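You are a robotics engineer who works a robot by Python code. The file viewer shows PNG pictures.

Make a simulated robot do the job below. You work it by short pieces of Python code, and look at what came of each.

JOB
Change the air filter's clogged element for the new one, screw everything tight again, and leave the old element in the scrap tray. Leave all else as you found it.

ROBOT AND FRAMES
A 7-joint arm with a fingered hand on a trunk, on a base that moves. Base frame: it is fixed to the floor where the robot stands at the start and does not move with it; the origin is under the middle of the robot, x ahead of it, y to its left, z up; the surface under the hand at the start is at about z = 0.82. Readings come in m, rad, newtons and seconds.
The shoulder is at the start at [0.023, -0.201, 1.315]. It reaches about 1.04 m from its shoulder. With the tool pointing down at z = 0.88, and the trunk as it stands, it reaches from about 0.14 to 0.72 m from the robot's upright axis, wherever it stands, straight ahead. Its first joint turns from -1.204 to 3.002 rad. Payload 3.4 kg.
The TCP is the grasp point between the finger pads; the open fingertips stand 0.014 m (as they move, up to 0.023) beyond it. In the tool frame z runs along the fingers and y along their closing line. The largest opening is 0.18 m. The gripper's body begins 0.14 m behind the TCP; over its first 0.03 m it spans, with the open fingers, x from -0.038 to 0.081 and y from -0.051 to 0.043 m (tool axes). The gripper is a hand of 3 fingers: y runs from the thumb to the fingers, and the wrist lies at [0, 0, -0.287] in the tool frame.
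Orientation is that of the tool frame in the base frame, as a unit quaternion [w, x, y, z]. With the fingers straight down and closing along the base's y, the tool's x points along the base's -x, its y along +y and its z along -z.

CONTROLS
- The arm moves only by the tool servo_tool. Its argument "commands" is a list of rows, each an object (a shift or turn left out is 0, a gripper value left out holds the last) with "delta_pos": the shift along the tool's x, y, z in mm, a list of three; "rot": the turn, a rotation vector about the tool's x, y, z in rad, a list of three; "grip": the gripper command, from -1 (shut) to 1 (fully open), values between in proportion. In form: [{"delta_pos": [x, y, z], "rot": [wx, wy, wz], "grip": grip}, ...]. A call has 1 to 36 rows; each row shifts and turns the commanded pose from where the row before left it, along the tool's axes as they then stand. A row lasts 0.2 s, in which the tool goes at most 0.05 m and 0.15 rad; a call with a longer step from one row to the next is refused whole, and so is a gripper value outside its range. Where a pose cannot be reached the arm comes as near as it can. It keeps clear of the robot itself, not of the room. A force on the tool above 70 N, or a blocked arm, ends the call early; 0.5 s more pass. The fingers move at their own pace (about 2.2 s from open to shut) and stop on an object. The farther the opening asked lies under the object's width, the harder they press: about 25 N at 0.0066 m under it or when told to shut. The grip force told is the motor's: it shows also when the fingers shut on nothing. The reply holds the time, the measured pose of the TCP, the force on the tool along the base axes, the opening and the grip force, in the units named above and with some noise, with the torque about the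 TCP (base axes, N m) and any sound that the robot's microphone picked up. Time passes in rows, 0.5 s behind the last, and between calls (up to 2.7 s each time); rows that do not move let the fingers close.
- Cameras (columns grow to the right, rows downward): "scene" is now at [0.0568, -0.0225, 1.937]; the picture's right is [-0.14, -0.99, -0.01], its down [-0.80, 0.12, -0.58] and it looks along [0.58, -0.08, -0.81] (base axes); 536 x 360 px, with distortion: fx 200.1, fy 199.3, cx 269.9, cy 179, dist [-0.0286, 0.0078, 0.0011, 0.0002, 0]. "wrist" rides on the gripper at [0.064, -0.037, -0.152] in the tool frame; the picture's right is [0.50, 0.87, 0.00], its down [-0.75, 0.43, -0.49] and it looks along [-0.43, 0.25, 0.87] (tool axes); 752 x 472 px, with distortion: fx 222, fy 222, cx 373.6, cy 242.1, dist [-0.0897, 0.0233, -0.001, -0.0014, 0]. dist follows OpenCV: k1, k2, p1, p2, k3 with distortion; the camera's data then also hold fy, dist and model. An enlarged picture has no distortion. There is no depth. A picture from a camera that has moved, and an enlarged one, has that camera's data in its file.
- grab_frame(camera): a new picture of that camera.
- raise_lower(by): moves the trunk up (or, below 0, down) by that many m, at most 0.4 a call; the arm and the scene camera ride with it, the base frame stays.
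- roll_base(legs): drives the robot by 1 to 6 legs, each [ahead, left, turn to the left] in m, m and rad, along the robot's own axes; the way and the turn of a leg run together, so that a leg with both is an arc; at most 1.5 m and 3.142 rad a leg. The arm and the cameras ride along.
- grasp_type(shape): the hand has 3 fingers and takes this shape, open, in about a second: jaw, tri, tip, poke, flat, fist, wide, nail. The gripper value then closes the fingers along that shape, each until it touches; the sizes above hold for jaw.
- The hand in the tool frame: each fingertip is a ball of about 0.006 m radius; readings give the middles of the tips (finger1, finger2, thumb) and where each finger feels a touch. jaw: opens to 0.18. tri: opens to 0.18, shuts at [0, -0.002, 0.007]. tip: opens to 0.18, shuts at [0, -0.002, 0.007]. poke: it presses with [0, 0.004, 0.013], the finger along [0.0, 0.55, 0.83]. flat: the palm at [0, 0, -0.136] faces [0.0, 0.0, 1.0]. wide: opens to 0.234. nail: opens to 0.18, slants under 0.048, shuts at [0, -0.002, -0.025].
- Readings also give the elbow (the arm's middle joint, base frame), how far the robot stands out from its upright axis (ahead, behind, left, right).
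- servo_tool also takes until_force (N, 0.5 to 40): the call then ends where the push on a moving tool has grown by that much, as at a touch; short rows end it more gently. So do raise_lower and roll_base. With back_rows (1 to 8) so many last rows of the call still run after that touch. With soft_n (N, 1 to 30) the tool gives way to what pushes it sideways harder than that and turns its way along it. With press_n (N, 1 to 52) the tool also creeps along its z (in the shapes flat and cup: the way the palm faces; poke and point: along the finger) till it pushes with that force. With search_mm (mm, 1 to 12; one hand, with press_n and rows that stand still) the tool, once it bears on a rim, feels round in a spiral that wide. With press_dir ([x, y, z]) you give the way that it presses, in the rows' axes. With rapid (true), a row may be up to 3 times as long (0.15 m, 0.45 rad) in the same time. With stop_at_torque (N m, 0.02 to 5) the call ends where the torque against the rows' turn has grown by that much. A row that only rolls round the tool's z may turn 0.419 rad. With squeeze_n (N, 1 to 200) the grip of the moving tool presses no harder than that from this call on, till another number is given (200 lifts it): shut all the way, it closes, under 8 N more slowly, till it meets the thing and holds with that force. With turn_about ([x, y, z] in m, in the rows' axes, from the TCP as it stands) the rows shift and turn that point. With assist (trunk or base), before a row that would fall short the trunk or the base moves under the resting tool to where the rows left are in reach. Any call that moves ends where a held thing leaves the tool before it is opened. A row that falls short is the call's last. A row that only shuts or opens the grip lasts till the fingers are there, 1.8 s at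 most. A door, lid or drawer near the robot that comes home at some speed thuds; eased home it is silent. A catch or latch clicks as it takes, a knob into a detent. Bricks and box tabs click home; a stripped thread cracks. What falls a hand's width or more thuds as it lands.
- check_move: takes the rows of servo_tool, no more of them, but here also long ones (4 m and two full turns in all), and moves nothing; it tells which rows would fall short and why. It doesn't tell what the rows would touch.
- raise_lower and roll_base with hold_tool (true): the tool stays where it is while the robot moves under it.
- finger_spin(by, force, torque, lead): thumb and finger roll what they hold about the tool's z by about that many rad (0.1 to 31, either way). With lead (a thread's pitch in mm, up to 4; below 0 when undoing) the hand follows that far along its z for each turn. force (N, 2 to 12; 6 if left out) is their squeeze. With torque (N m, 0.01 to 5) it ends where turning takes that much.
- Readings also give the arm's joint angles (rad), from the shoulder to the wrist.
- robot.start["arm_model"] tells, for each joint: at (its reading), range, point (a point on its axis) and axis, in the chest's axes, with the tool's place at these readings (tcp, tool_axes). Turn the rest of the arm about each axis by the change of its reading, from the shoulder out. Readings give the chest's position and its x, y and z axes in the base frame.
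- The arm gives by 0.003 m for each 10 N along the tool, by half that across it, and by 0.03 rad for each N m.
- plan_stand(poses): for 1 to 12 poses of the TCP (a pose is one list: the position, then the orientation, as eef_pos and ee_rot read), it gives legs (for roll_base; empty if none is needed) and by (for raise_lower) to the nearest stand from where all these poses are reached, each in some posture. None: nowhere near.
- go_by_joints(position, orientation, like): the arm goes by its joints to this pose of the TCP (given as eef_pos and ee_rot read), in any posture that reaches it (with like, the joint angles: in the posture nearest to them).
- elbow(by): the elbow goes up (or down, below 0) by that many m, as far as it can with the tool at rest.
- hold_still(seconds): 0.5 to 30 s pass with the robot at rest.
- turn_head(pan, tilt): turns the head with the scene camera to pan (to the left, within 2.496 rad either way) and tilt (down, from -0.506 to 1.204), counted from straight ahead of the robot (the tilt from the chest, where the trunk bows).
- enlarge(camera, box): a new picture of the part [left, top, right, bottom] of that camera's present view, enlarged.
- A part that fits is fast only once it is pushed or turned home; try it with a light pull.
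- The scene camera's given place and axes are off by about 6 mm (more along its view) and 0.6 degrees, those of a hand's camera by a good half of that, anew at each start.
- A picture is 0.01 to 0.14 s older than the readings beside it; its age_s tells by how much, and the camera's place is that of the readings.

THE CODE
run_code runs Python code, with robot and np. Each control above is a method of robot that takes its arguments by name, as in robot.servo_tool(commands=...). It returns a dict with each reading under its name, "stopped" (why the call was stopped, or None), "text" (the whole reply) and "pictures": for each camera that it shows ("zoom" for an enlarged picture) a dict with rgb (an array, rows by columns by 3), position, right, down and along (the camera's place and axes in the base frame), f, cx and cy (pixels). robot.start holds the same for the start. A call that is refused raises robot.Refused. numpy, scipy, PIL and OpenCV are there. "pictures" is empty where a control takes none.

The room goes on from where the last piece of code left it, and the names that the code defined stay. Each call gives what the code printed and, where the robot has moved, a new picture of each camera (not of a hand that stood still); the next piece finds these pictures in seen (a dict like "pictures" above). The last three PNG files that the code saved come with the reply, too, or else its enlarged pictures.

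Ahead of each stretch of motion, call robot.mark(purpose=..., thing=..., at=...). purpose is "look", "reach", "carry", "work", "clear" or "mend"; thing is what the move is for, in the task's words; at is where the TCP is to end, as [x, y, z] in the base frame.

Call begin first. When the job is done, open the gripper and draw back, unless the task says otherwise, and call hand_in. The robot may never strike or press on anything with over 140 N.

Request:
begin()

```text
The code runs in /workdir/runs/start0.
time: 0.0
eef_pos: [0.4044, -0.4936, 0.9511]
ee_rot: [-0.001, 0.0, 1.0, 0.0]
ft_force: [-0.3, 0.5, 0.9]
moment: [0.01, 0.03, -0.02]
finger_gap: 0.1801
finger_force: 0.1
shape: jaw
fingertips: [[0.0828, 0.0477, 0.0072], [-0.0838, 0.0483, 0.0072], [-0.0001, -0.0955, 0.0066]]
joint angles: [-0.225, 1.639, -0.016, 2.115, 1.492, -1.325, -1.007]
elbow: [0.0605, -0.5857, 1.3326]
trunk travel left (down, up): [-0.421, 0.121]
robot x, y, heading: [-0.0026, -0.002, -0.001]
stands out: [0.498, 0.256, 0.24, 0.667]
chest position: [0.0048, -0.0074, 1.3158]
chest axes: [[0.9999, 0.0001, -0.0109], [0.0, 1.0, 0.0061], [0.0109, -0.0061, 0.9999]]
head pan, tilt: [-0.14, 0.948]
at 0 s; pictures: scene, wrist
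```

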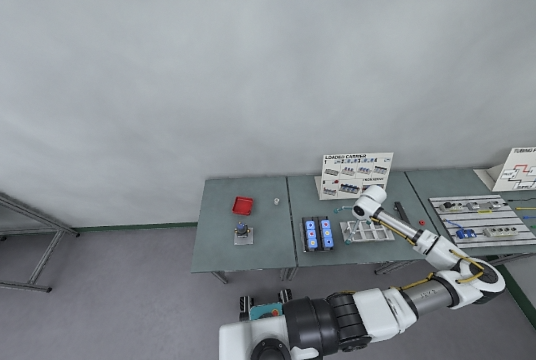

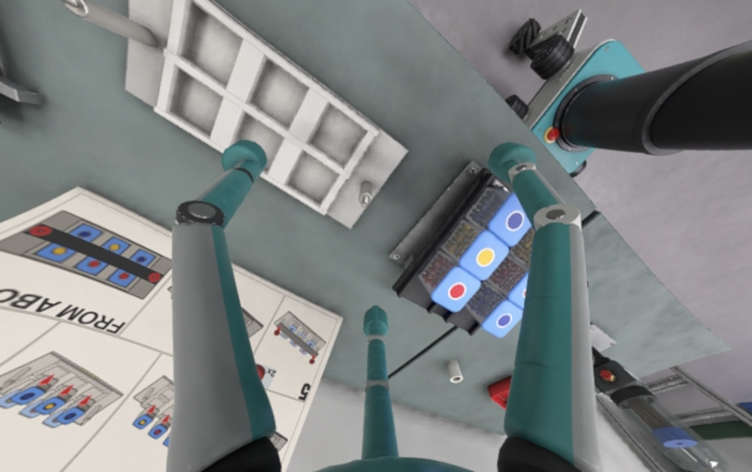

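```python
print(robot.start.keys())
for k,v in robot.start.items():
    if k not in ('pictures',): print(k, v)
p=robot.start['pictures']
for c in p: print(c, {k:v for k,v in p[c].items() if k!='rgb'})
r=robot.enlarge(camera='scene', box=[210,180,300,260])
print(r['text'])
print({k:v for k,v in r['pictures']['zoom'].items() if k!='rgb'}, r['pictures']['zoom']['rgb'].shape)
```

```text
dict_keys(['stopped', 'text', 'time', 'eef_pos', 'ee_rot', 'ft_force', 'moment', 'finger_gap', 'finger_force', 'shape', 'fingertips', 'joint angles', 'elbow', 'trunk travel left (down, up)', 'robot x, y, heading', 'stands out', 'chest position', 'chest axes', 'head pan, tilt', 'pictures', 'arm_model'])
stopped None
text time: 0.0
eef_pos: [0.4044, -0.4936, 0.9511]
ee_rot: [-0.001, 0.0, 1.0, 0.0]
ft_force: [-0.3, 0.5, 0.9]
moment: [0.01, 0.03, -0.02]
finger_gap: 0.1801
finger_force: 0.1
shape: jaw
fingertips: [[0.0828, 0.0477, 0.0072], [-0.0838, 0.0483, 0.0072], [-0.0001, -0.0955, 0.0066]]
joint angles: [-0.225, 1.639, -0.016, 2.115, 1.492, -1.325, -1.007]
elbow: [0.0605, -0.5857, 1.3326]
trunk travel left (down, up): [-0.421, 0.121]
robot x, y, heading: [-0.0026, -0.002, -0.001]
stands out: [0.498, 0.256, 0.24, 0.667]
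chest position: [0.0048, -0.0074, 1.3158]
chest axes: [[0.9999, 0.0001, -0.0109], [0.0, 1.0, 0.0061], [0.0109, -0.0061, 0.9999]]
head pan, tilt: [-0.14, 0.948]
time 0.0
eef_pos [0.4044, -0.4936, 0.9511]
ee_rot [-0.001, 0.0, 1.0, 0.0]
ft_force [-0.3, 0.5, 0.9]
moment [0.01, 0.03, -0.02]
finger_gap 0.1801
finger_force 0.1
shape jaw
fingertips [[0.0828, 0.0477, 0.0072], [-0.0838, 0.0483, 0.0072], [-0.0001, -0.0955, 0.0066]]
joint angles [-0.225, 1.639, -0.016, 2.115, 1.492, -1.325, -1.007]
elbow [0.0605, -0.5857, 1.3326]
trunk travel left (down, up) [-0.421, 0.121]
robot x, y, heading [-0.0026, -0.002, -0.001]
stands out [0.498, 0.256, 0.24, 0.667]
chest position [0.0048, -0.0074, 1.3158]
chest axes [[0.9999, 0.0001, -0.0109], [0.0, 1.0, 0.0061], [0.0109, -0.0061, 0.9999]]
head pan, tilt [-0.14, 0.948]
arm_model {'at': [-0.22445, 1.63939, -0.01571, 2.11586, 1.49243, -1.32488, -1.00705], 'range': [[-1.15192, 2.96706], [-0.40143, 2.56563], [-2.56563, 2.56563], [0.03491, 2.51327], [-2.86234, 2.86234], [-2.00713, 2.00713], [-3.00197, 3.00197]], 'point': [[0.018, -0.118, 0.0013], [0.018, -0.1929, 0.0018], [0.0197, -0.308, 0.0102], [0.055, -0.5767, 0.0222], [0.1651, -0.5456, -0.007], [0.3993, -0.4774, -0.0639], [0.4, -0.478, -0.1189]], 'axis': [[-0.0001, -1.0, 0.0061], [-0.9753, 0.0014, 0.221], [0.0151, -0.9972, 0.0729], [0.2359, 0.0744, 0.9689], [0.823, 0.5148, -0.2399], [0.5336, -0.8456, 0.0158], [0.0114, -0.0114, -0.9999]], 'slides': [False, False, False, False, False, False, False], 'tcp': [0.4026, -0.4807, -0.351], 'tool_axes': [[-0.9999, 0.0008, -0.0115], [0.0009, 0.9999, -0.0114], [0.0114, -0.0114, -0.9999]]}
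scene {'position': array([ 0.0568, -0.0225,  1.937 ]), 'right': array([-0.1394, -0.9902, -0.0059]), 'down': array([-0.8047,  0.1167, -0.5822]), 'along': array([ 0.5771, -0.0764, -0.8131]), 'f': 200.1, 'cx': 269.9, 'cy': 179.0, 'fy': 199.3, 'dist': array([-0.0286,  0.0078,  0.0011,  0.0002,  0.    ]), 'model': 'radial', 'age_s': 0.043}
wrist {'position': array([ 0.3399, -0.5295,  1.1038]), 'right': array([-0.4978,  0.8673,  0.0022]), 'down': array([0.7554, 0.4324, 0.4923]), 'along': array([ 0.426 ,  0.2467, -0.8705]), 'f': 222.0, 'cx': 373.6, 'cy': 242.1, 'fy': 222.0, 'dist': array([-0.0897,  0.0233, -0.001 , -0.0014,  0.    ]), 'model': 'radial', 'age_s': 0.029}
4.42 times; it has an f, cx and cy of its own
{'position': array([ 0.0568, -0.0225,  1.937 ]), 'right': array([-0.1394, -0.9902, -0.0059]), 'down': array([-0.8047,  0.1167, -0.5822]), 'along': array([ 0.5771, -0.0764, -0.8131]), 'f': 885.1, 'cx': 334.4, 'cy': -4.6, 'age_s': 0.043} (357, 536, 3)
at 0 s; pictures: 002_zoom.png
```

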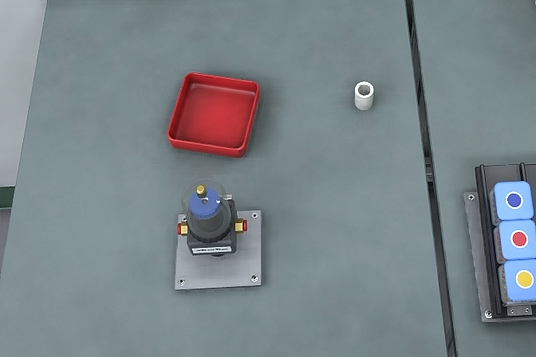

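```python
from PIL import Image
import cv2
def save(r,name,scale=1):
    im=Image.fromarray(r['pictures']['zoom']['rgb']) if 'pictures' in r else Image.fromarray(r['rgb'])
    if scale!=1: im=im.resize((int(im.width*scale),int(im.height*scale)),Image.BICUBIC)
    im.save(name)
z1=robot.enlarge(camera='scene', box=[224,214,264,250]); print(z1['text']); save(z1,'a.png',2)
z2=robot.enlarge(camera='wrist', box=[572,330,752,472]); print(z2['text']); save(z2,'b.png',1.5)
z3=robot.enlarge(camera='wrist', box=[410,330,530,420]); print(z3['text']); save(z3,'c.png',1)
```

```text
9.83 times; it has an f, cx and cy of its own
2.95 times; it has an f, cx and cy of its own
4.50 times; it has an f, cx and cy of its own
at 0 s; pictures: a.png, b.png, c.png
```

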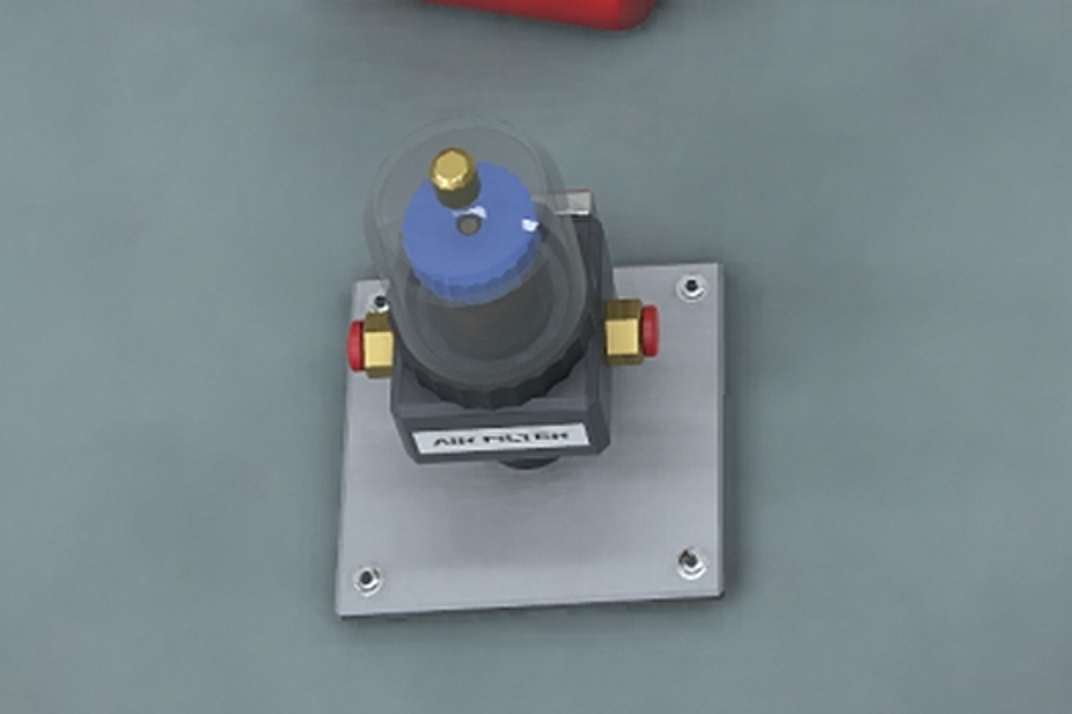

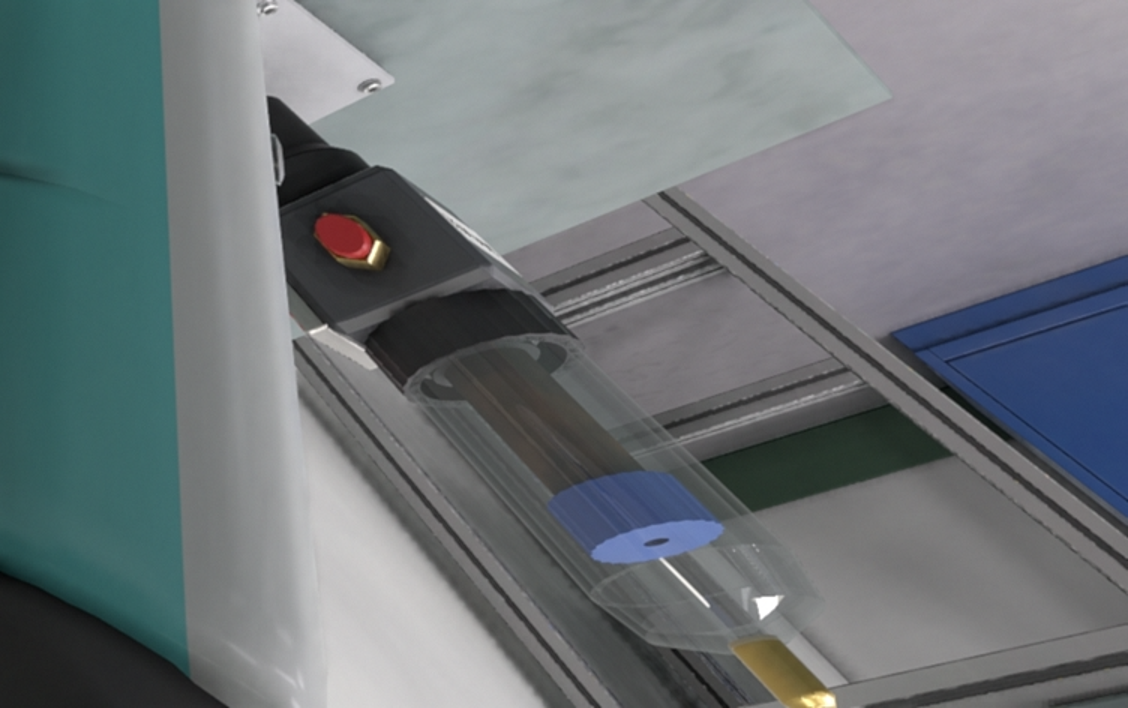

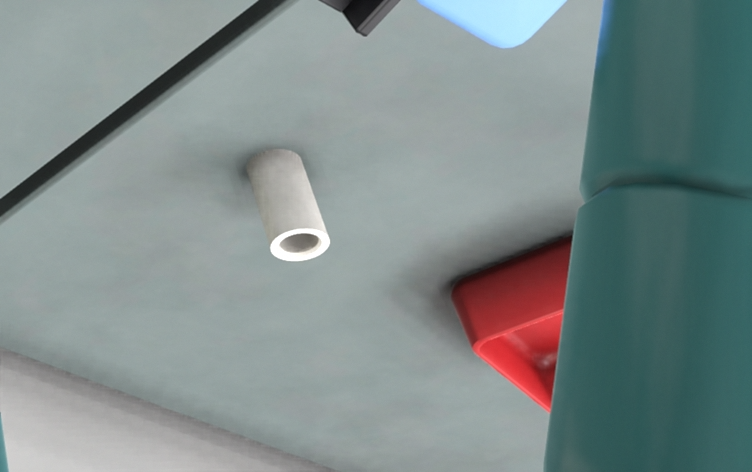

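```python
from scipy.spatial.transform import Rotation as Rot
np.set_printoptions(precision=4,suppress=True)
def cam(r,name='zoom'):
    return r['pictures'][name] if 'pictures' in r else r
def ray(c,u,v):
    if 'dist' in c and c.get('dist') is not None:
        K=np.array([[c['f'],0,c['cx']],[0,c.get('fy',c['f']),c['cy']],[0,0,1]])
        x,y=cv2.undistortPointsIter(np.array([[[u,v]]],float),K,np.array(c['dist']),None,None,(3,100,1e-9))[0,0]
    else:
        x=(u-c['cx'])/c['f']; y=(v-c['cy'])/c['f']
    d=np.array(c['along'])+x*np.array(c['right'])+y*np.array(c['down'])
    return np.array(c['position']),d/np.linalg.norm(d)
def proj(c,P):
    d=np.array(P)-c['position']
    x=d@c['right']/(d@c['along']); y=d@c['down']/(d@c['along'])
    if 'dist' in c and c.get('dist') is not None:
        k1,k2,p1,p2,k3=c['dist']; r2=x*x+y*y; s=1+k1*r2+k2*r2**2+k3*r2**3
        x,y=x*s+2*p1*x*y+p2*(r2+2*x*x), y*s+p1*(r2+2*y*y)+2*p2*x*y
    return np.array([c['cx']+c['f']*x, c['cy']+c.get('fy',c['f'])*y])
def tri(*rays):
    A=np.zeros((3,3));b=np.zeros(3)
    for o,d in rays:
        M=np.eye(3)-np.outer(d,d);A+=M;b+=M@o
    P=np.linalg.solve(A,b)
    return P,[round(float(np.linalg.norm(np.cross(P-o,d))),4) for o,d in rays]
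def onz(rr,z):
    o,d=rr; return o+d*(z-o[2])/d[2]
z0=r
A=cam(z1);B=cam(z2);C=cam(z3);Z=cam(z0)
def a(u,v): return ray(A,u/2,v/2)
def b(u,v): return ray(B,u/1.5,v/1.5)
print('nut top',tri(a(469,224),b(656,541)))
print('brass top',tri(a(452,167),b(815,703)))
print('red plug right',tri(a(657,330),b(342,236)))
print('plate screw near left',tri(a(367,579),b(371,87)))
print('plate screw near right',tri(a(690,560),b(266,7)))
print('new elem top',tri(ray(Z,364.5,89),ray(C,300,244)))
print('tray corner',tri(ray(Z,259,84),ray(C,476,350)))
for n,(u,v) in dict(nl=(338,612),nr=(722,596),fr=(722,263),fl=(355,281)).items(): print(n,onz(a(u,v),0.826))
print(onz(ray(C,275,166),0.82))
for u,v in [(188,73),(259,83),(243,152),(169,139)]: print(onz(ray(Z,u,v),0.845))
S=robot.start['pictures']['scene']
for u,v in [(191,272),(297,266),(206,179),(287,176)]: print(onz(ray(S,u,v),0.82))
```

```text
nut top (array([0.4713, 0.0743, 0.9821]), [0.0011, 0.0011])
brass top (array([0.4711, 0.0742, 1.0171]), [0.0005, 0.0005])
red plug right (array([0.4676, 0.0332, 0.9034]), [0.0012, 0.0012])
plate screw near left (array([0.4353, 0.1238, 0.8321]), [0.0015, 0.0015])
plate screw near right (array([0.4272, 0.0335, 0.8312]), [0.0006, 0.0006])
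new elem top (array([ 0.6589, -0.1435,  0.8583]), [0.0012, 0.0012])
tray corner (array([0.6915, 0.001 , 0.8549]), [0.0027, 0.0027])
nl [0.4276 0.133  0.826 ]
nr [0.4168 0.0257 0.826 ]
fr [0.5148 0.0167 0.826 ]
fl [0.5246 0.1246 0.826 ]
[ 0.664  -0.1386  0.82  ]
[0.7268 0.101  0.845 ]
[0.6959 0.002  0.845 ]
[0.5925 0.033  0.845 ]
[0.6261 0.1312 0.845 ]
[0.3184 0.3611 0.82  ]
[ 0.2714 -0.1896  0.82  ]
[0.9131 0.309  0.82  ]
[ 0.858  -0.2484  0.82  ]
at 0 s; pictures: none, as the robot has not moved
```

```python
z4=robot.enlarge(camera='wrist', box=[600,370,730,472]); print(z4['text'])
D=cam(z4)
def circ(c,ctr,rad,n=72):
    t=np.linspace(0,2*np.pi,n)
    return np.array([proj(c,np.array(ctr)+rad*np.array([np.cos(x),np.sin(x),0])) for x in t])
def overlay(c,circs,name,scale=1.5,pts=()):
    im=cv2.resize(np.ascontiguousarray(c['rgb']),None,fx=scale,fy=scale,interpolation=cv2.INTER_CUBIC)
    for ctr,rad,col in circs:
        p=(circ(c,ctr,rad)+0.5)*scale-0.5
        cv2.polylines(im,[np.round(p*16).astype(np.int32)],True,col,1,cv2.LINE_AA,4)
    for P,col in pts:
        p=(proj(c,P)+0.5)*scale-0.5
        cv2.drawMarker(im,tuple(int(round(x)) for x in p),col,cv2.MARKER_CROSS,12,1)
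    Image.fromarray(im).save(name)
overlay(D,[],'a.png',1.8)
X=np.array([0.4713,0.0743])
cs=[([*X,0.982],0.0175,(255,0,0)),([*X,0.968],0.0175,(255,0,0)),([*X,0.935],0.026,(0,255,0)),([*X,0.92],0.028,(0,255,255)),([*X,0.99],0.025,(255,255,0))]
overlay(D,cs,'b.png',1.8)
overlay(A,cs,'c.png',2)
q=[0,0,1,0]
print(robot.plan_stand(poses=[[0.471,0.074,0.96]+q,[0.471,0.074,1.15]+q,[0.66,-0.143,0.84]+q,[0.66,0.066,0.88]+q]))
```

```text
4.07 times; it has an f, cx and cy of its own
{'stopped': None, 'text': 'legs: [[0.075, 0.075, 0.0]]\nby: 0.0', 'legs': [[0.075, 0.075, 0.0]], 'by': 0.0, 'pictures': {}}
at 0 s; pictures: scene, wrist, a.png, b.png, c.png
```

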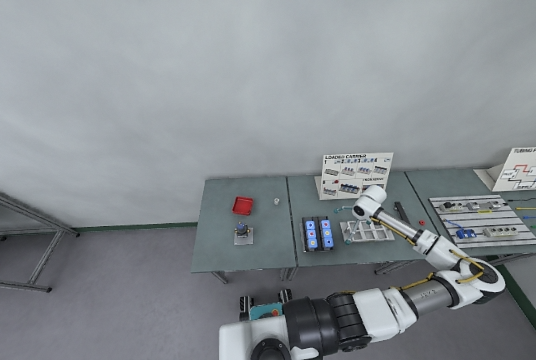

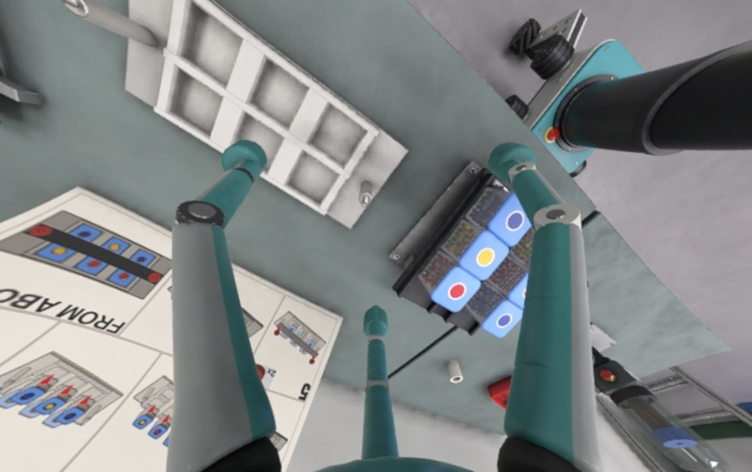

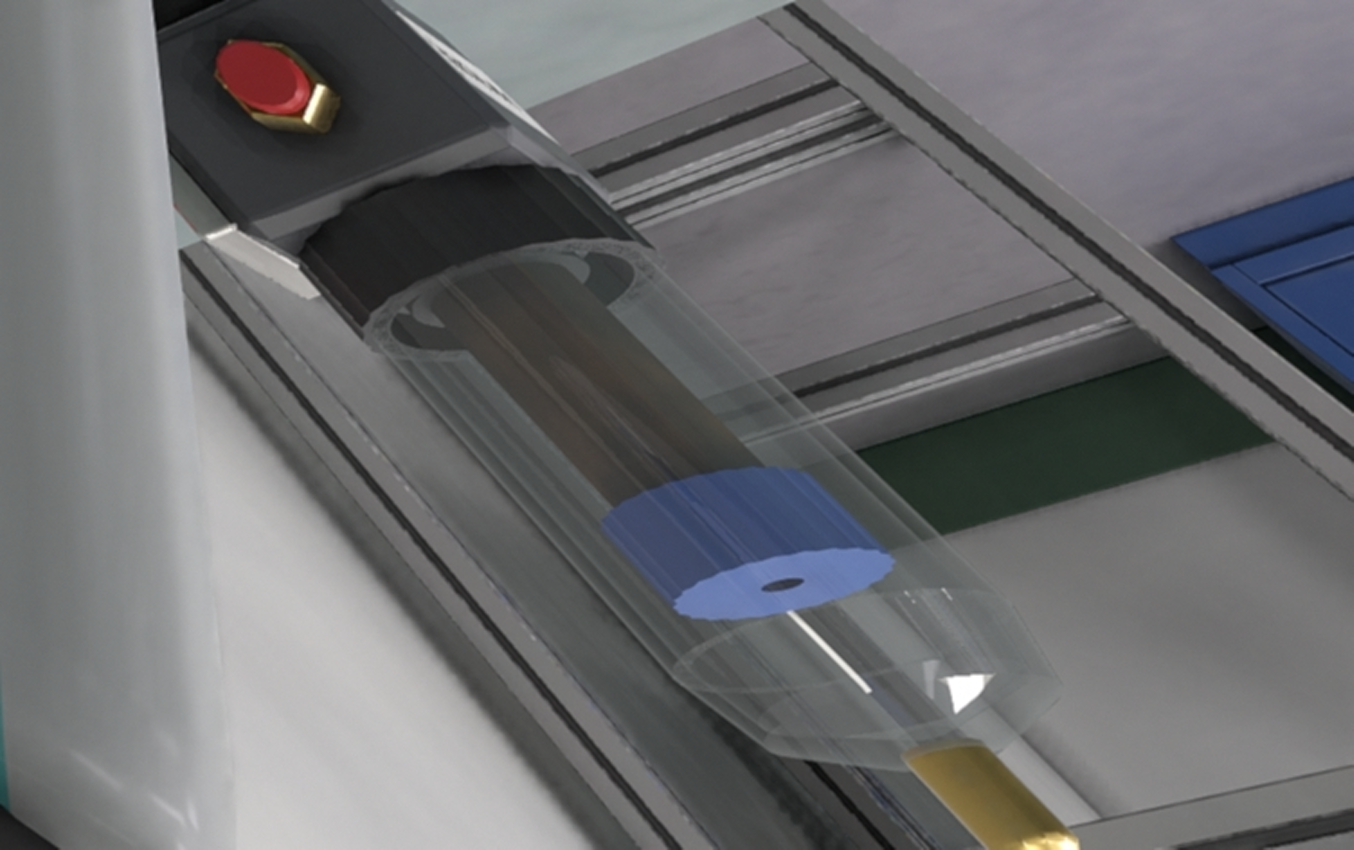

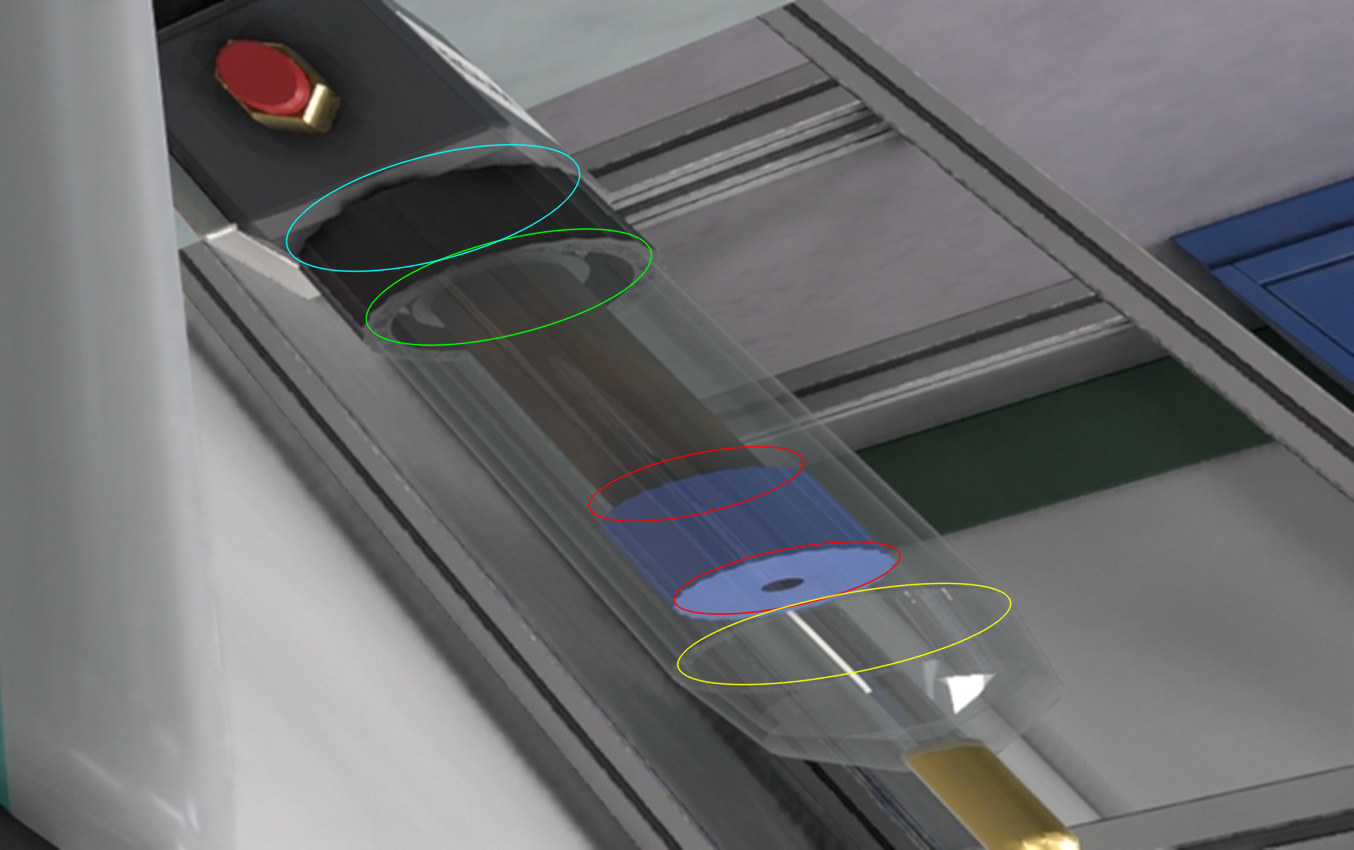

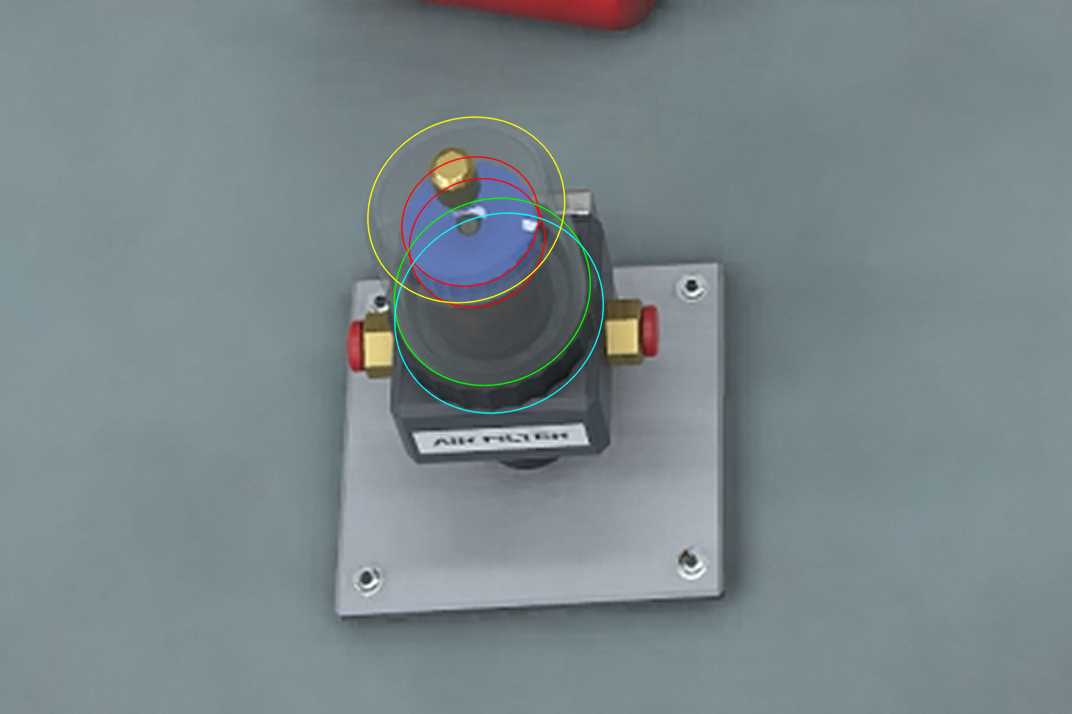

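```python
from scipy.spatial.transform import Slerp
def Rq(q): return Rot.from_quat([q[1],q[2],q[3],q[0]])
def Rdown(yaw=0.0): return Rot.from_euler('z',yaw)*Rq([0,0,1,0])
def quat(R):
    x,y,z,w=R.as_quat(); return [float(w),float(x),float(y),float(z)]
def rows_from(p0,R0,poses,grips=None):
    rows=[];p=np.array(p0,float);R=R0
    for i,(p1,R1) in enumerate(poses):
        row={'delta_pos':[float(x) for x in R.inv().apply(np.array(p1)-p)*1000],'rot':[float(x) for x in (R.inv()*R1).as_rotvec()]}
        if grips is not None and grips[i] is not None: row['grip']=float(grips[i])
        rows.append(row);p=np.array(p1,float);R=R1
    return rows
last=robot.start
p0=np.array(last['eef_pos']);R0=Rq(last['ee_rot'])
for name,path in dict(filter=[[0.42,-0.4,1.08],[0.471,0.074,1.08],[0.471,0.074,0.95],[0.471,0.074,1.12]],
   tray=[[0.42,-0.4,1.08],[0.471,0.074,1.08],[0.655,0.066,0.95],[0.655,0.066,0.85]],
   elem=[[0.42,-0.4,1.08],[0.471,0.074,1.08],[0.66,-0.143,0.95],[0.66,-0.143,0.84]]).items():
    print(name,robot.check_move(commands=rows_from(p0,R0,[(p,Rdown()) for p in path]))['text'])
zz=robot.enlarge(camera='scene', box=[180,240,330,340]);E=cam(zz)
save(zz,'a.png',2)
```

```text
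filter would fall short: row 2, 3, 4 (row 2: joint 1, 2 at its end (1 is at the shoulder); short by 0.121 m and 0.0 rad; another posture of the arm reaches the last pose; with assist the robot looks for a place from which the rows are in reach)
fingertips at the last pose, as now bent (base frame): [[0.388, 0.124, 1.116], [0.554, 0.124, 1.116], [0.471, -0.02, 1.116]]
tray would fall short: row 2, 3, 4 (row 2: joint 1, 2 at its end (1 is at the shoulder); short by 0.121 m and 0.0 rad; another posture of the arm reaches the last pose; with assist the robot looks for a place from which the rows are in reach)
fingertips at the last pose, as now bent (base frame): [[0.573, 0.116, 0.846], [0.739, 0.116, 0.846], [0.655, -0.028, 0.846]]
elem would fall short: row 2, 3, 4 (row 2: joint 1, 2 at its end (1 is at the shoulder); short by 0.121 m and 0.0 rad; another posture of the arm reaches the last pose; with assist the robot looks for a place from which the rows are in reach)
fingertips at the last pose, as now bent (base frame): [[0.577, -0.093, 0.836], [0.743, -0.093, 0.836], [0.66, -0.237, 0.836]]
at 0 s; pictures: scene, wrist, a.png
```

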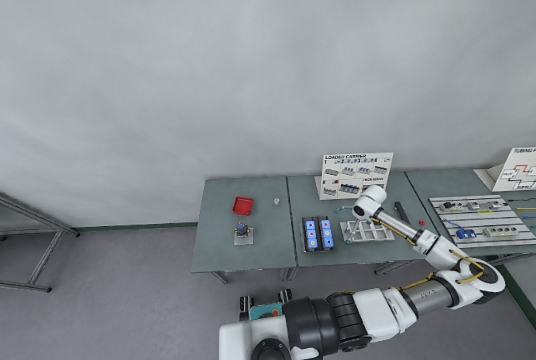

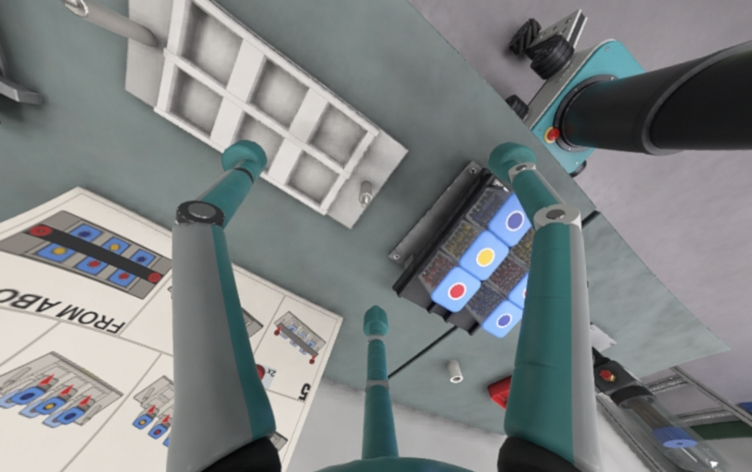

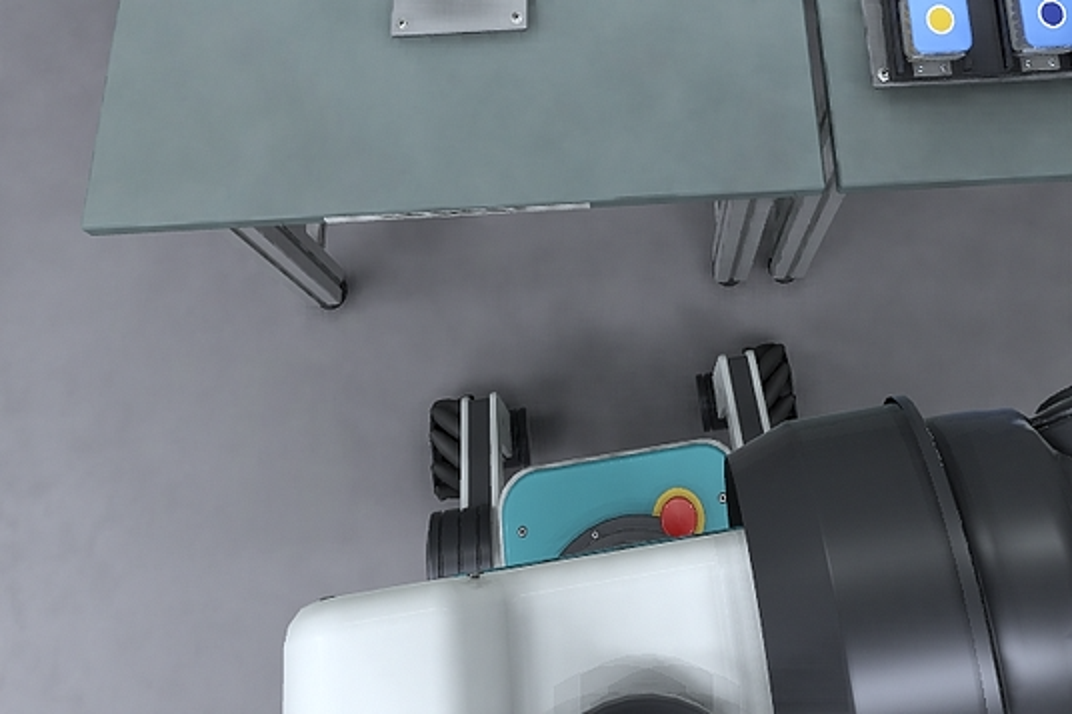

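```python
AM=robot.start['arm_model']
q_at=np.array(AM['at']);PT=np.array(AM['point']);AX=np.array(AM['axis']);AX/=np.linalg.norm(AX,axis=1)[:,None];RNG=np.array(AM['range'])
def fk(q):
    R=np.eye(3);t=np.zeros(3);pts=[]
    for i in range(7):
        pts.append(R@PT[i]+t)
        Ri=Rot.from_rotvec(AX[i]*(q[i]-q_at[i])).as_matrix()
        ti=PT[i]-Ri@PT[i]
        t=R@ti+t;R=R@Ri
    return R@np.array(AM['tcp'])+t, R@np.array(AM['tool_axes']).T, pts
from scipy.optimize import least_squares
def ik(p,R,q0,chest,ez=None):
    def f(q):
        a,b,pts=fk(q)
        e=[*(a+chest-p)*10,*Rot.from_matrix(R.as_matrix().T@b).as_rotvec()*3,*(q-q0)*0.003]
        if ez is not None: e.append((pts[3][2]-ez)*1)
        return e
    s=least_squares(f,np.clip(q0,RNG[:,0]+1e-3,RNG[:,1]-1e-3),bounds=(RNG[:,0],RNG[:,1]))
    a,b,pts=fk(s.x)
    return s.x,np.linalg.norm(a+chest-p),pts[3]+chest
T=dict(f_hi=[0.471,0.074,1.10],f=[0.471,0.074,0.95],tray=[0.655,0.066,0.85],el=[0.66,-0.143,0.845],park=[0.50,-0.08,0.85])
for bx,by,bz in [(0,0.2,0),(0.03,0.3,0),(0.03,0.3,0.08),(0.03,0.4,0.0)]:
    ch=np.array([0.0048+bx,-0.0074+by,1.3158+bz]);print(bx,by,bz)
    for n,p in T.items():
      for q0 in (q_at,np.array([0.8,1.2,-0.8,1.6,1.4,-1.3,-1.0])):
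        q,e,el=ik(np.array(p),Rdown(),q0,ch)
        print('  ',n,q.round(2),round(e,4),el.round(2))
for u,v in [(334,300),(728,278),(783,275)]: print('leg',onz(ray(E,u/2,v/2),0.0))
for u,v in [(445,400),(770,345)]: print('wheel',onz(ray(E,u/2,v/2),0.07))
zz2=robot.enlarge(camera='scene', box=[290,180,440,260]);save(zz2,'a.png',2)
```

```text
0 0.2 0
   f_hi [-0.76  2.57  0.83  2.17  2.06 -1.06 -0.36] 0.0 [ 0.27 -0.19  1.55]
   f_hi [ 1.29  0.72 -1.04  2.19  1.6  -1.97 -0.16] 0.0 [ 0.32 -0.23  1.25]
   f [-1.09  2.57  0.76  2.18  1.63 -0.92 -0.15] 0.0 [ 0.33 -0.19  1.45]
   f [ 0.96  0.72 -1.11  2.17  1.22 -1.84 -0.27] 0.0 [ 0.28 -0.23  1.16]
   tray [ 0.9   0.31 -0.91  1.31  0.85 -1.73 -0.86] 0.0 [ 0.33 -0.1   1.1 ]
   tray [ 1.05  0.42 -1.2   1.34  1.08 -1.58 -0.75] 0.0 [ 0.34 -0.13  1.15]
   el [ 0.88  0.57 -0.8   1.21  0.92 -1.65 -1.19] 0.0 [ 0.3  -0.19  1.12]
   el [ 1.02  0.68 -1.11  1.24  1.15 -1.51 -1.1 ] 0.0 [ 0.3  -0.22  1.17]
   park [-1.15  2.46  0.43  1.99  1.57 -0.66 -0.46] 0.0 [ 0.32 -0.23  1.42]
   park [ 0.76  0.95 -1.05  1.97  1.1  -1.57 -0.67] 0.0 [ 0.2  -0.3   1.15]
0.03 0.3 0
   f_hi [-0.59  2.35  0.62  2.28  2.01 -1.09 -0.51] 0.0 [ 0.23 -0.16  1.54]
   f_hi [ 1.2   0.99 -0.92  2.3   1.65 -1.95 -0.31] 0.0 [ 0.28 -0.21  1.25]
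   f [-0.94  2.36  0.54  2.29  1.57 -0.88 -0.29] 0.0 [ 0.3  -0.16  1.46]
   f [ 0.86  0.99 -1.01  2.29  1.26 -1.76 -0.41] 0.0 [ 0.24 -0.21  1.18]
   tray [-1.15  2.57  0.51  1.79  1.79 -0.63 -0.63] 0.0512 [ 0.37 -0.1   1.43]
   tray [ 0.98  0.64 -1.13  1.5   1.11 -1.58 -0.82] 0.0 [ 0.33 -0.11  1.15]
   el [ 0.82  0.72 -0.72  1.21  0.97 -1.63 -1.33] 0.0 [ 0.29 -0.14  1.13]
   el [ 0.97  0.82 -1.06  1.24  1.19 -1.49 -1.25] 0.0 [ 0.29 -0.16  1.17]
   park [ 0.36  0.99 -0.54  1.97  1.03 -1.67 -0.94] 0.0 [ 0.16 -0.21  1.12]
   park [ 0.67  1.17 -0.99  1.98  1.17 -1.45 -0.83] 0.0 [ 0.18 -0.24  1.19]
0.03 0.3 0.08
   f_hi [-0.76  2.35  0.57  2.31  1.78 -0.96 -0.39] 0.0 [ 0.27 -0.16  1.58]
   f_hi [ 1.01  1.   -0.96  2.32  1.44 -1.85 -0.37] 0.0 [ 0.26 -0.21  1.29]
   f [ 0.45  0.78 -0.71  2.19  0.93 -1.87 -0.6 ] 0.0 [ 0.2  -0.16  1.15]
   f [ 0.72  0.96 -1.07  2.2   1.07 -1.64 -0.47] 0.0 [ 0.23 -0.2   1.23]
   tray [-1.15  2.57  0.36  1.87  1.59 -0.43 -0.46] 0.1024 [ 0.37 -0.1   1.51]
   tray [ 0.9   0.58 -1.18  1.35  1.04 -1.44 -0.87] 0.0 [ 0.33 -0.09  1.2 ]
   el [-1.15  2.57  0.14  1.63  2.08 -0.35 -1.07] 0.0874 [ 0.36 -0.11  1.5 ]
   el [ 0.92  0.73 -1.11  1.06  1.17 -1.34 -1.31] 0.0 [ 0.3  -0.14  1.23]
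   park [ 0.3   0.91 -0.6   1.83  0.91 -1.54 -1.  ] 0.0 [ 0.15 -0.19  1.17]
   park [ 0.58  1.09 -1.04  1.85  1.07 -1.33 -0.87] 0.0 [ 0.18 -0.23  1.24]
0.03 0.4 0.0
   f_hi [-0.47  2.14  0.46  2.23  1.94 -1.21 -0.72] 0.0 [ 0.18 -0.12  1.5 ]
   f_hi [ 1.09  1.2  -0.8   2.24  1.64 -1.92 -0.58] 0.0 [ 0.21 -0.15  1.27]
   f [-0.83  2.15  0.4   2.24  1.58 -0.94 -0.56] 0.0 [ 0.23 -0.12  1.45]
   f [ 0.79  1.21 -0.92  2.23  1.31 -1.64 -0.64] 0.0 [ 0.18 -0.15  1.22]
   tray [ 0.79  0.64 -0.76  1.42  0.93 -1.7  -1.1 ] 0.0 [ 0.3  -0.01  1.11]
   tray [ 0.96  0.76 -1.09  1.44  1.15 -1.54 -1.  ] 0.0 [ 0.31 -0.05  1.16]
   el [ 0.93  0.73 -0.74  0.91  1.   -1.55 -1.59] 0.0 [ 0.31 -0.04  1.16]
   el [ 1.04  0.82 -1.06  0.93  1.23 -1.44 -1.52] 0.0 [ 0.31 -0.06  1.19]
   park [ 0.31  1.1  -0.45  1.81  1.12 -1.57 -1.15] 0.0 [ 0.14 -0.14  1.15]
   park [ 0.65  1.27 -0.96  1.82  1.27 -1.36 -1.07] 0.0 [ 0.15 -0.16  1.22]
leg [0.3819 0.3313 0.    ]
leg [ 0.3373 -0.1602  0.    ]
leg [ 0.3309 -0.2294  0.    ]
wheel [0.2474 0.1921 0.07  ]
wheel [ 0.2498 -0.1919  0.07  ]
at 0 s; pictures: a.png
```

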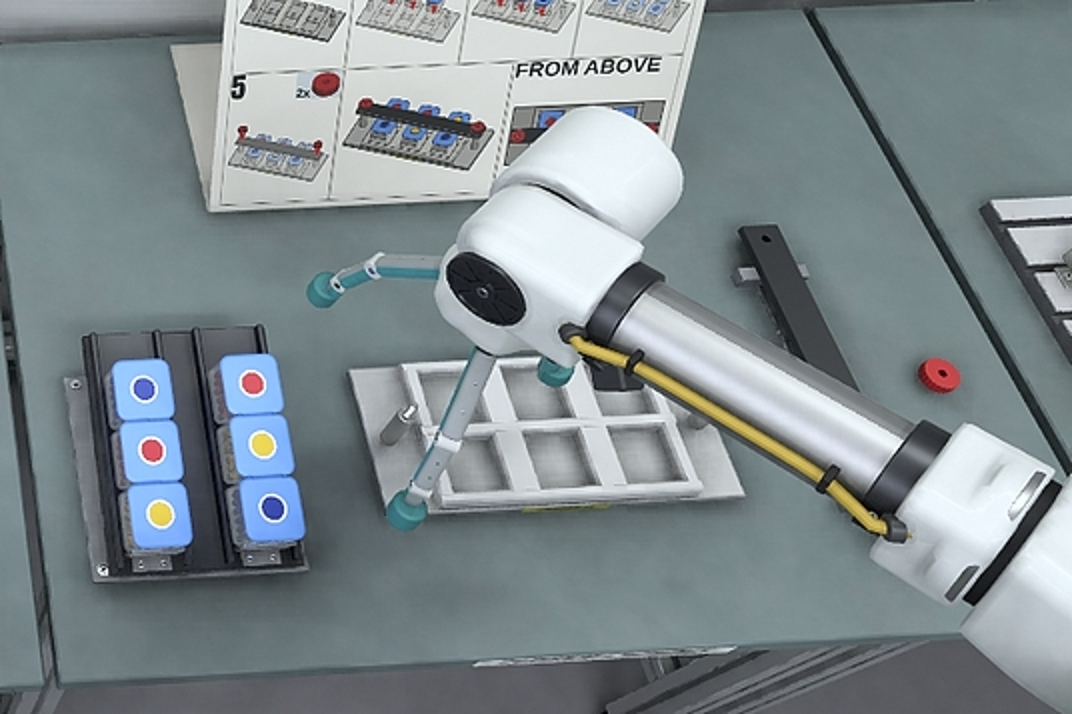

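```python
W=robot.start['pictures']['wrist'];F=cam(zz2)
for (u,v),(s,t) in [((457,291),(253,384)),((486,257),(262,445)),((515,221),(273,508)),((366,198),(411,408))]:
    print(tri(ray(W,u,v),ray(F,s/2,t/2)))
ch=np.array([0.0048+0.02,-0.0074+0.2,1.3158])
for yaw in (0,0.5,-0.5):
  for ez in (-0.02,-0.06):
    q,e,el=ik(np.array([0.471,0.074,1.06]),Rdown(yaw),np.array([1.2,0.8,-1.1,2.2,1.5,-1.8,-0.2]),ch,ez=ez)
    print(yaw,q.round(2),e,el)
q,e,el=ik(np.array([0.471,0.074,1.06]),Rdown(0),np.array([1.2,0.8,-1.1,2.2,1.5,-1.8,-0.2]),ch,ez=-0.04)
print(q)
for s in np.linspace(0,1,11):
    a_,b_,pts=fk(q_at+(q-q_at)*s);print((a_+ch).round(3),b_[:,2].round(2),(pts[3]+ch).round(2))
```

```text
(array([ 0.4344, -0.3723,  0.9273]), [0.0003, 0.0003])
(array([ 0.3896, -0.3676,  0.9181]), [0.0009, 0.0009])
(array([ 0.3454, -0.3642,  0.9094]), [0.0008, 0.0008])
(array([ 0.4079, -0.5004,  0.8911]), [0.0036, 0.0036])
0 [ 1.46  0.82 -1.36  2.27  1.6  -1.71 -0.13] 1.0065562687716316e-07 [ 0.3266 -0.2612  1.2958]
0 [ 1.31  0.79 -1.19  2.27  1.56 -1.83 -0.13] 3.915343264250933e-08 [ 0.328  -0.2532  1.2558]
0.5 [ 1.46  0.82 -1.36  2.27  1.6  -1.71 -0.63] 1.4222195581159008e-07 [ 0.3266 -0.2612  1.2958]
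0.5 [ 1.31  0.79 -1.19  2.27  1.56 -1.83 -0.63] 9.833601988306662e-08 [ 0.328  -0.2531  1.2558]
-0.5 [ 1.46  0.82 -1.36  2.27  1.6  -1.71  0.37] 1.8530042408619174e-07 [ 0.3266 -0.2612  1.2958]
-0.5 [ 1.31  0.79 -1.19  2.27  1.56 -1.83  0.37] 1.7101935652391555e-07 [ 0.3279 -0.2532  1.2558]
[ 1.3854  0.8092 -1.2716  2.2654  1.5793 -1.7723 -0.1327]
[ 0.427 -0.288  0.965] [ 0.01 -0.01 -1.  ] [ 0.08 -0.38  1.34]
[ 0.422 -0.263  0.955] [ 0.    0.06 -1.  ] [ 0.07 -0.39  1.31]
[ 0.423 -0.228  0.948] [-0.    0.12 -0.99] [ 0.08 -0.38  1.28]
[ 0.429 -0.187  0.945] [-0.02  0.19 -0.98] [ 0.09 -0.38  1.25]
[ 0.438 -0.14   0.949] [-0.03  0.23 -0.97] [ 0.12 -0.37  1.23]
[ 0.448 -0.093  0.958] [-0.05  0.26 -0.96] [ 0.15 -0.36  1.21]
[ 0.456 -0.048  0.973] [-0.06  0.26 -0.96] [ 0.18 -0.34  1.2 ]
[ 0.463 -0.006  0.992] [-0.07  0.24 -0.97] [ 0.22 -0.32  1.21]
[0.467 0.029 1.014] [-0.07  0.18 -0.98] [ 0.26 -0.3   1.22]
[0.469 0.056 1.036] [-0.05  0.1  -0.99] [ 0.3  -0.28  1.24]
[0.471 0.074 1.06 ] [-0.  0. -1.] [ 0.33 -0.26  1.28]
at 0 s; pictures: none, as the robot has not moved
```

```python
print('sign',onz(ray(F,105,105),0.82))
def brief(r):
    print({k:r.get(k) for k in ('stopped','time','eef_pos','ee_rot','ft_force','moment','finger_gap','finger_force','joint angles')})
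robot.mark(purpose='reach',thing='filter bowl',at=[0.471,0.074,0.965])
r=robot.raise_lower(by=0.08);brief(r)
r=robot.grasp_type(shape='tip');print(r['text'])
ch=np.array(r['chest position'])
tgt=np.array([0.451,-0.15,1.075])
q,e,el=ik(tgt,Rdown(0),np.array([1.2,0.8,-1.1,2.2,1.5,-1.8,-0.2]),ch,ez=-0.07)
print(q,e,el)
q0=np.array(r['joint angles'])
for s in np.linspace(0,1,6):
    a_,b_,pts=fk(q0+(q-q0)*s);print((a_+ch).round(3),b_[:,2].round(2))
r=robot.go_by_joints(position=list(tgt),orientation=quat(Rdown(0)),like=[float(x) for x in q]);print(r['text'])
last=r
```

```text
sign [ 0.6427 -0.4213  0.82  ]
{'stopped': None, 'time': 1.4, 'eef_pos': [0.4045, -0.4924, 1.033], 'ee_rot': [-0.001, 0.0, 1.0, 0.0], 'ft_force': [0.1, -0.5, 0.2], 'moment': [0.01, -0.02, -0.01], 'finger_gap': 0.1801, 'finger_force': 0.1, 'joint angles': [-0.305, 1.695, 0.019, 2.108, 1.522, -1.265, -1.004]}
time: 2.3
eef_pos: [0.4049, -0.4925, 1.0331]
ee_rot: [-0.001, 0.0, 1.0, 0.001]
ft_force: [-0.1, 0.4, -0.5]
moment: [-0.01, -0.03, -0.04]
finger_gap: 0.1801
finger_force: 0.0
shape: tip
fingertips: [[0.0828, 0.0477, 0.0072], [-0.0838, 0.0483, 0.0072], [-0.0001, -0.0955, 0.0066]]
joint angles: [-0.302, 1.693, 0.017, 2.108, 1.522, -1.267, -1.005]
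elbow: [0.0655, -0.5825, 1.4335]
trunk travel left (down, up): [-0.501, 0.041]
robot x, y, heading: [-0.0026, -0.002, -0.001]
stands out: [0.498, 0.256, 0.24, 0.667]
chest position: [0.001, -0.0084, 1.395]
chest axes: [[1.0, 0.0, -0.0026], [0.0, 1.0, 0.0061], [0.0026, -0.0061, 1.0]]
head pan, tilt: [-0.14, 0.948]
[ 1.2693  0.8679 -1.3362  2.2609  1.4249 -1.6887 -0.2096] 1.1623309892584008e-07 [ 0.2816 -0.4751  1.325 ]
[ 0.403 -0.489  1.039] [ 0.   -0.01 -1.  ]
[ 0.388 -0.446  1.014] [-0.02  0.1  -1.  ]
[ 0.398 -0.369  1.   ] [-0.04  0.19 -0.98]
[ 0.418 -0.28   1.008] [-0.07  0.22 -0.97]
[ 0.436 -0.201  1.036] [-0.07  0.16 -0.98]
[ 0.451 -0.15   1.075] [-0.  0. -1.]
time: 7.3
eef_pos: [0.4517, -0.1512, 1.0755]
ee_rot: [-0.001, 0.0, 1.0, 0.001]
ft_force: [-0.5, -0.4, -0.1]
moment: [0.02, 0.0, 0.03]
finger_gap: 0.1801
finger_force: 0.1
shape: tip
fingertips: [[0.0828, 0.0477, 0.0072], [-0.0838, 0.0483, 0.0072], [-0.0001, -0.0955, 0.0066]]
joint angles: [1.278, 0.862, -1.337, 2.272, 1.429, -1.698, -0.192]
elbow: [0.2856, -0.4721, 1.3253]
trunk travel left (down, up): [-0.501, 0.041]
robot x, y, heading: [-0.0026, -0.002, -0.001]
stands out: [0.544, 0.256, 0.24, 0.553]
chest position: [0.0035, -0.0058, 1.3958]
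chest axes: [[1.0, 0.0, -0.0036], [0.0, 1.0, 0.0042], [0.0036, -0.0042, 1.0]]
head pan, tilt: [-0.14, 0.948]
at 7 s; pictures: scene, wrist
```

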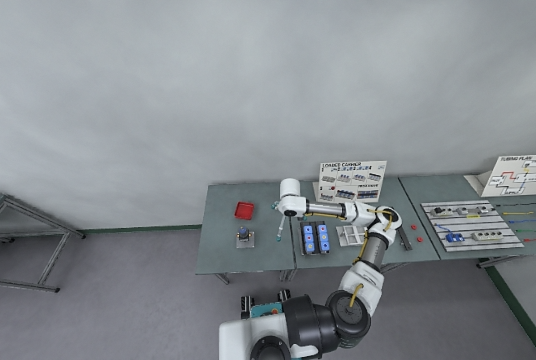

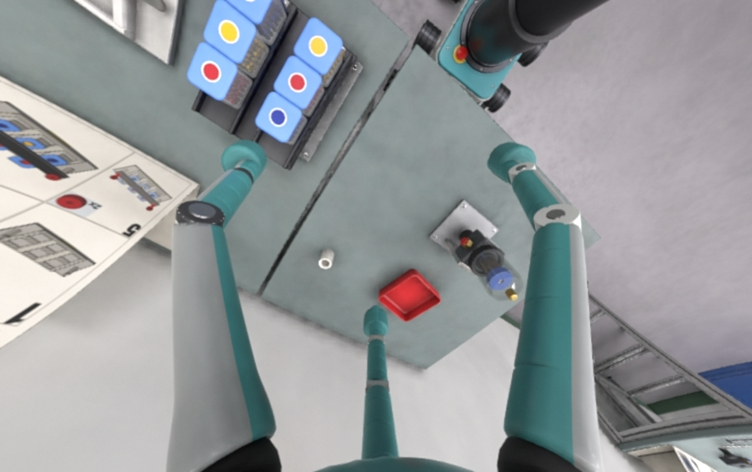

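```python
W1=seen['wrist']
g1=robot.enlarge(camera='wrist', box=[420,195,560,315]);G1=cam(g1);save(g1,'a.png',2)
g2=robot.enlarge(camera='wrist', box=[290,230,450,330]);G2=cam(g2);save(g2,'b.png',2)
print(g1['text'],g2['text'])
```

```text
3.68 times; it has an f, cx and cy of its own 4.58 times; it has an f, cx and cy of its own
at 7 s; pictures: a.png, b.png
```

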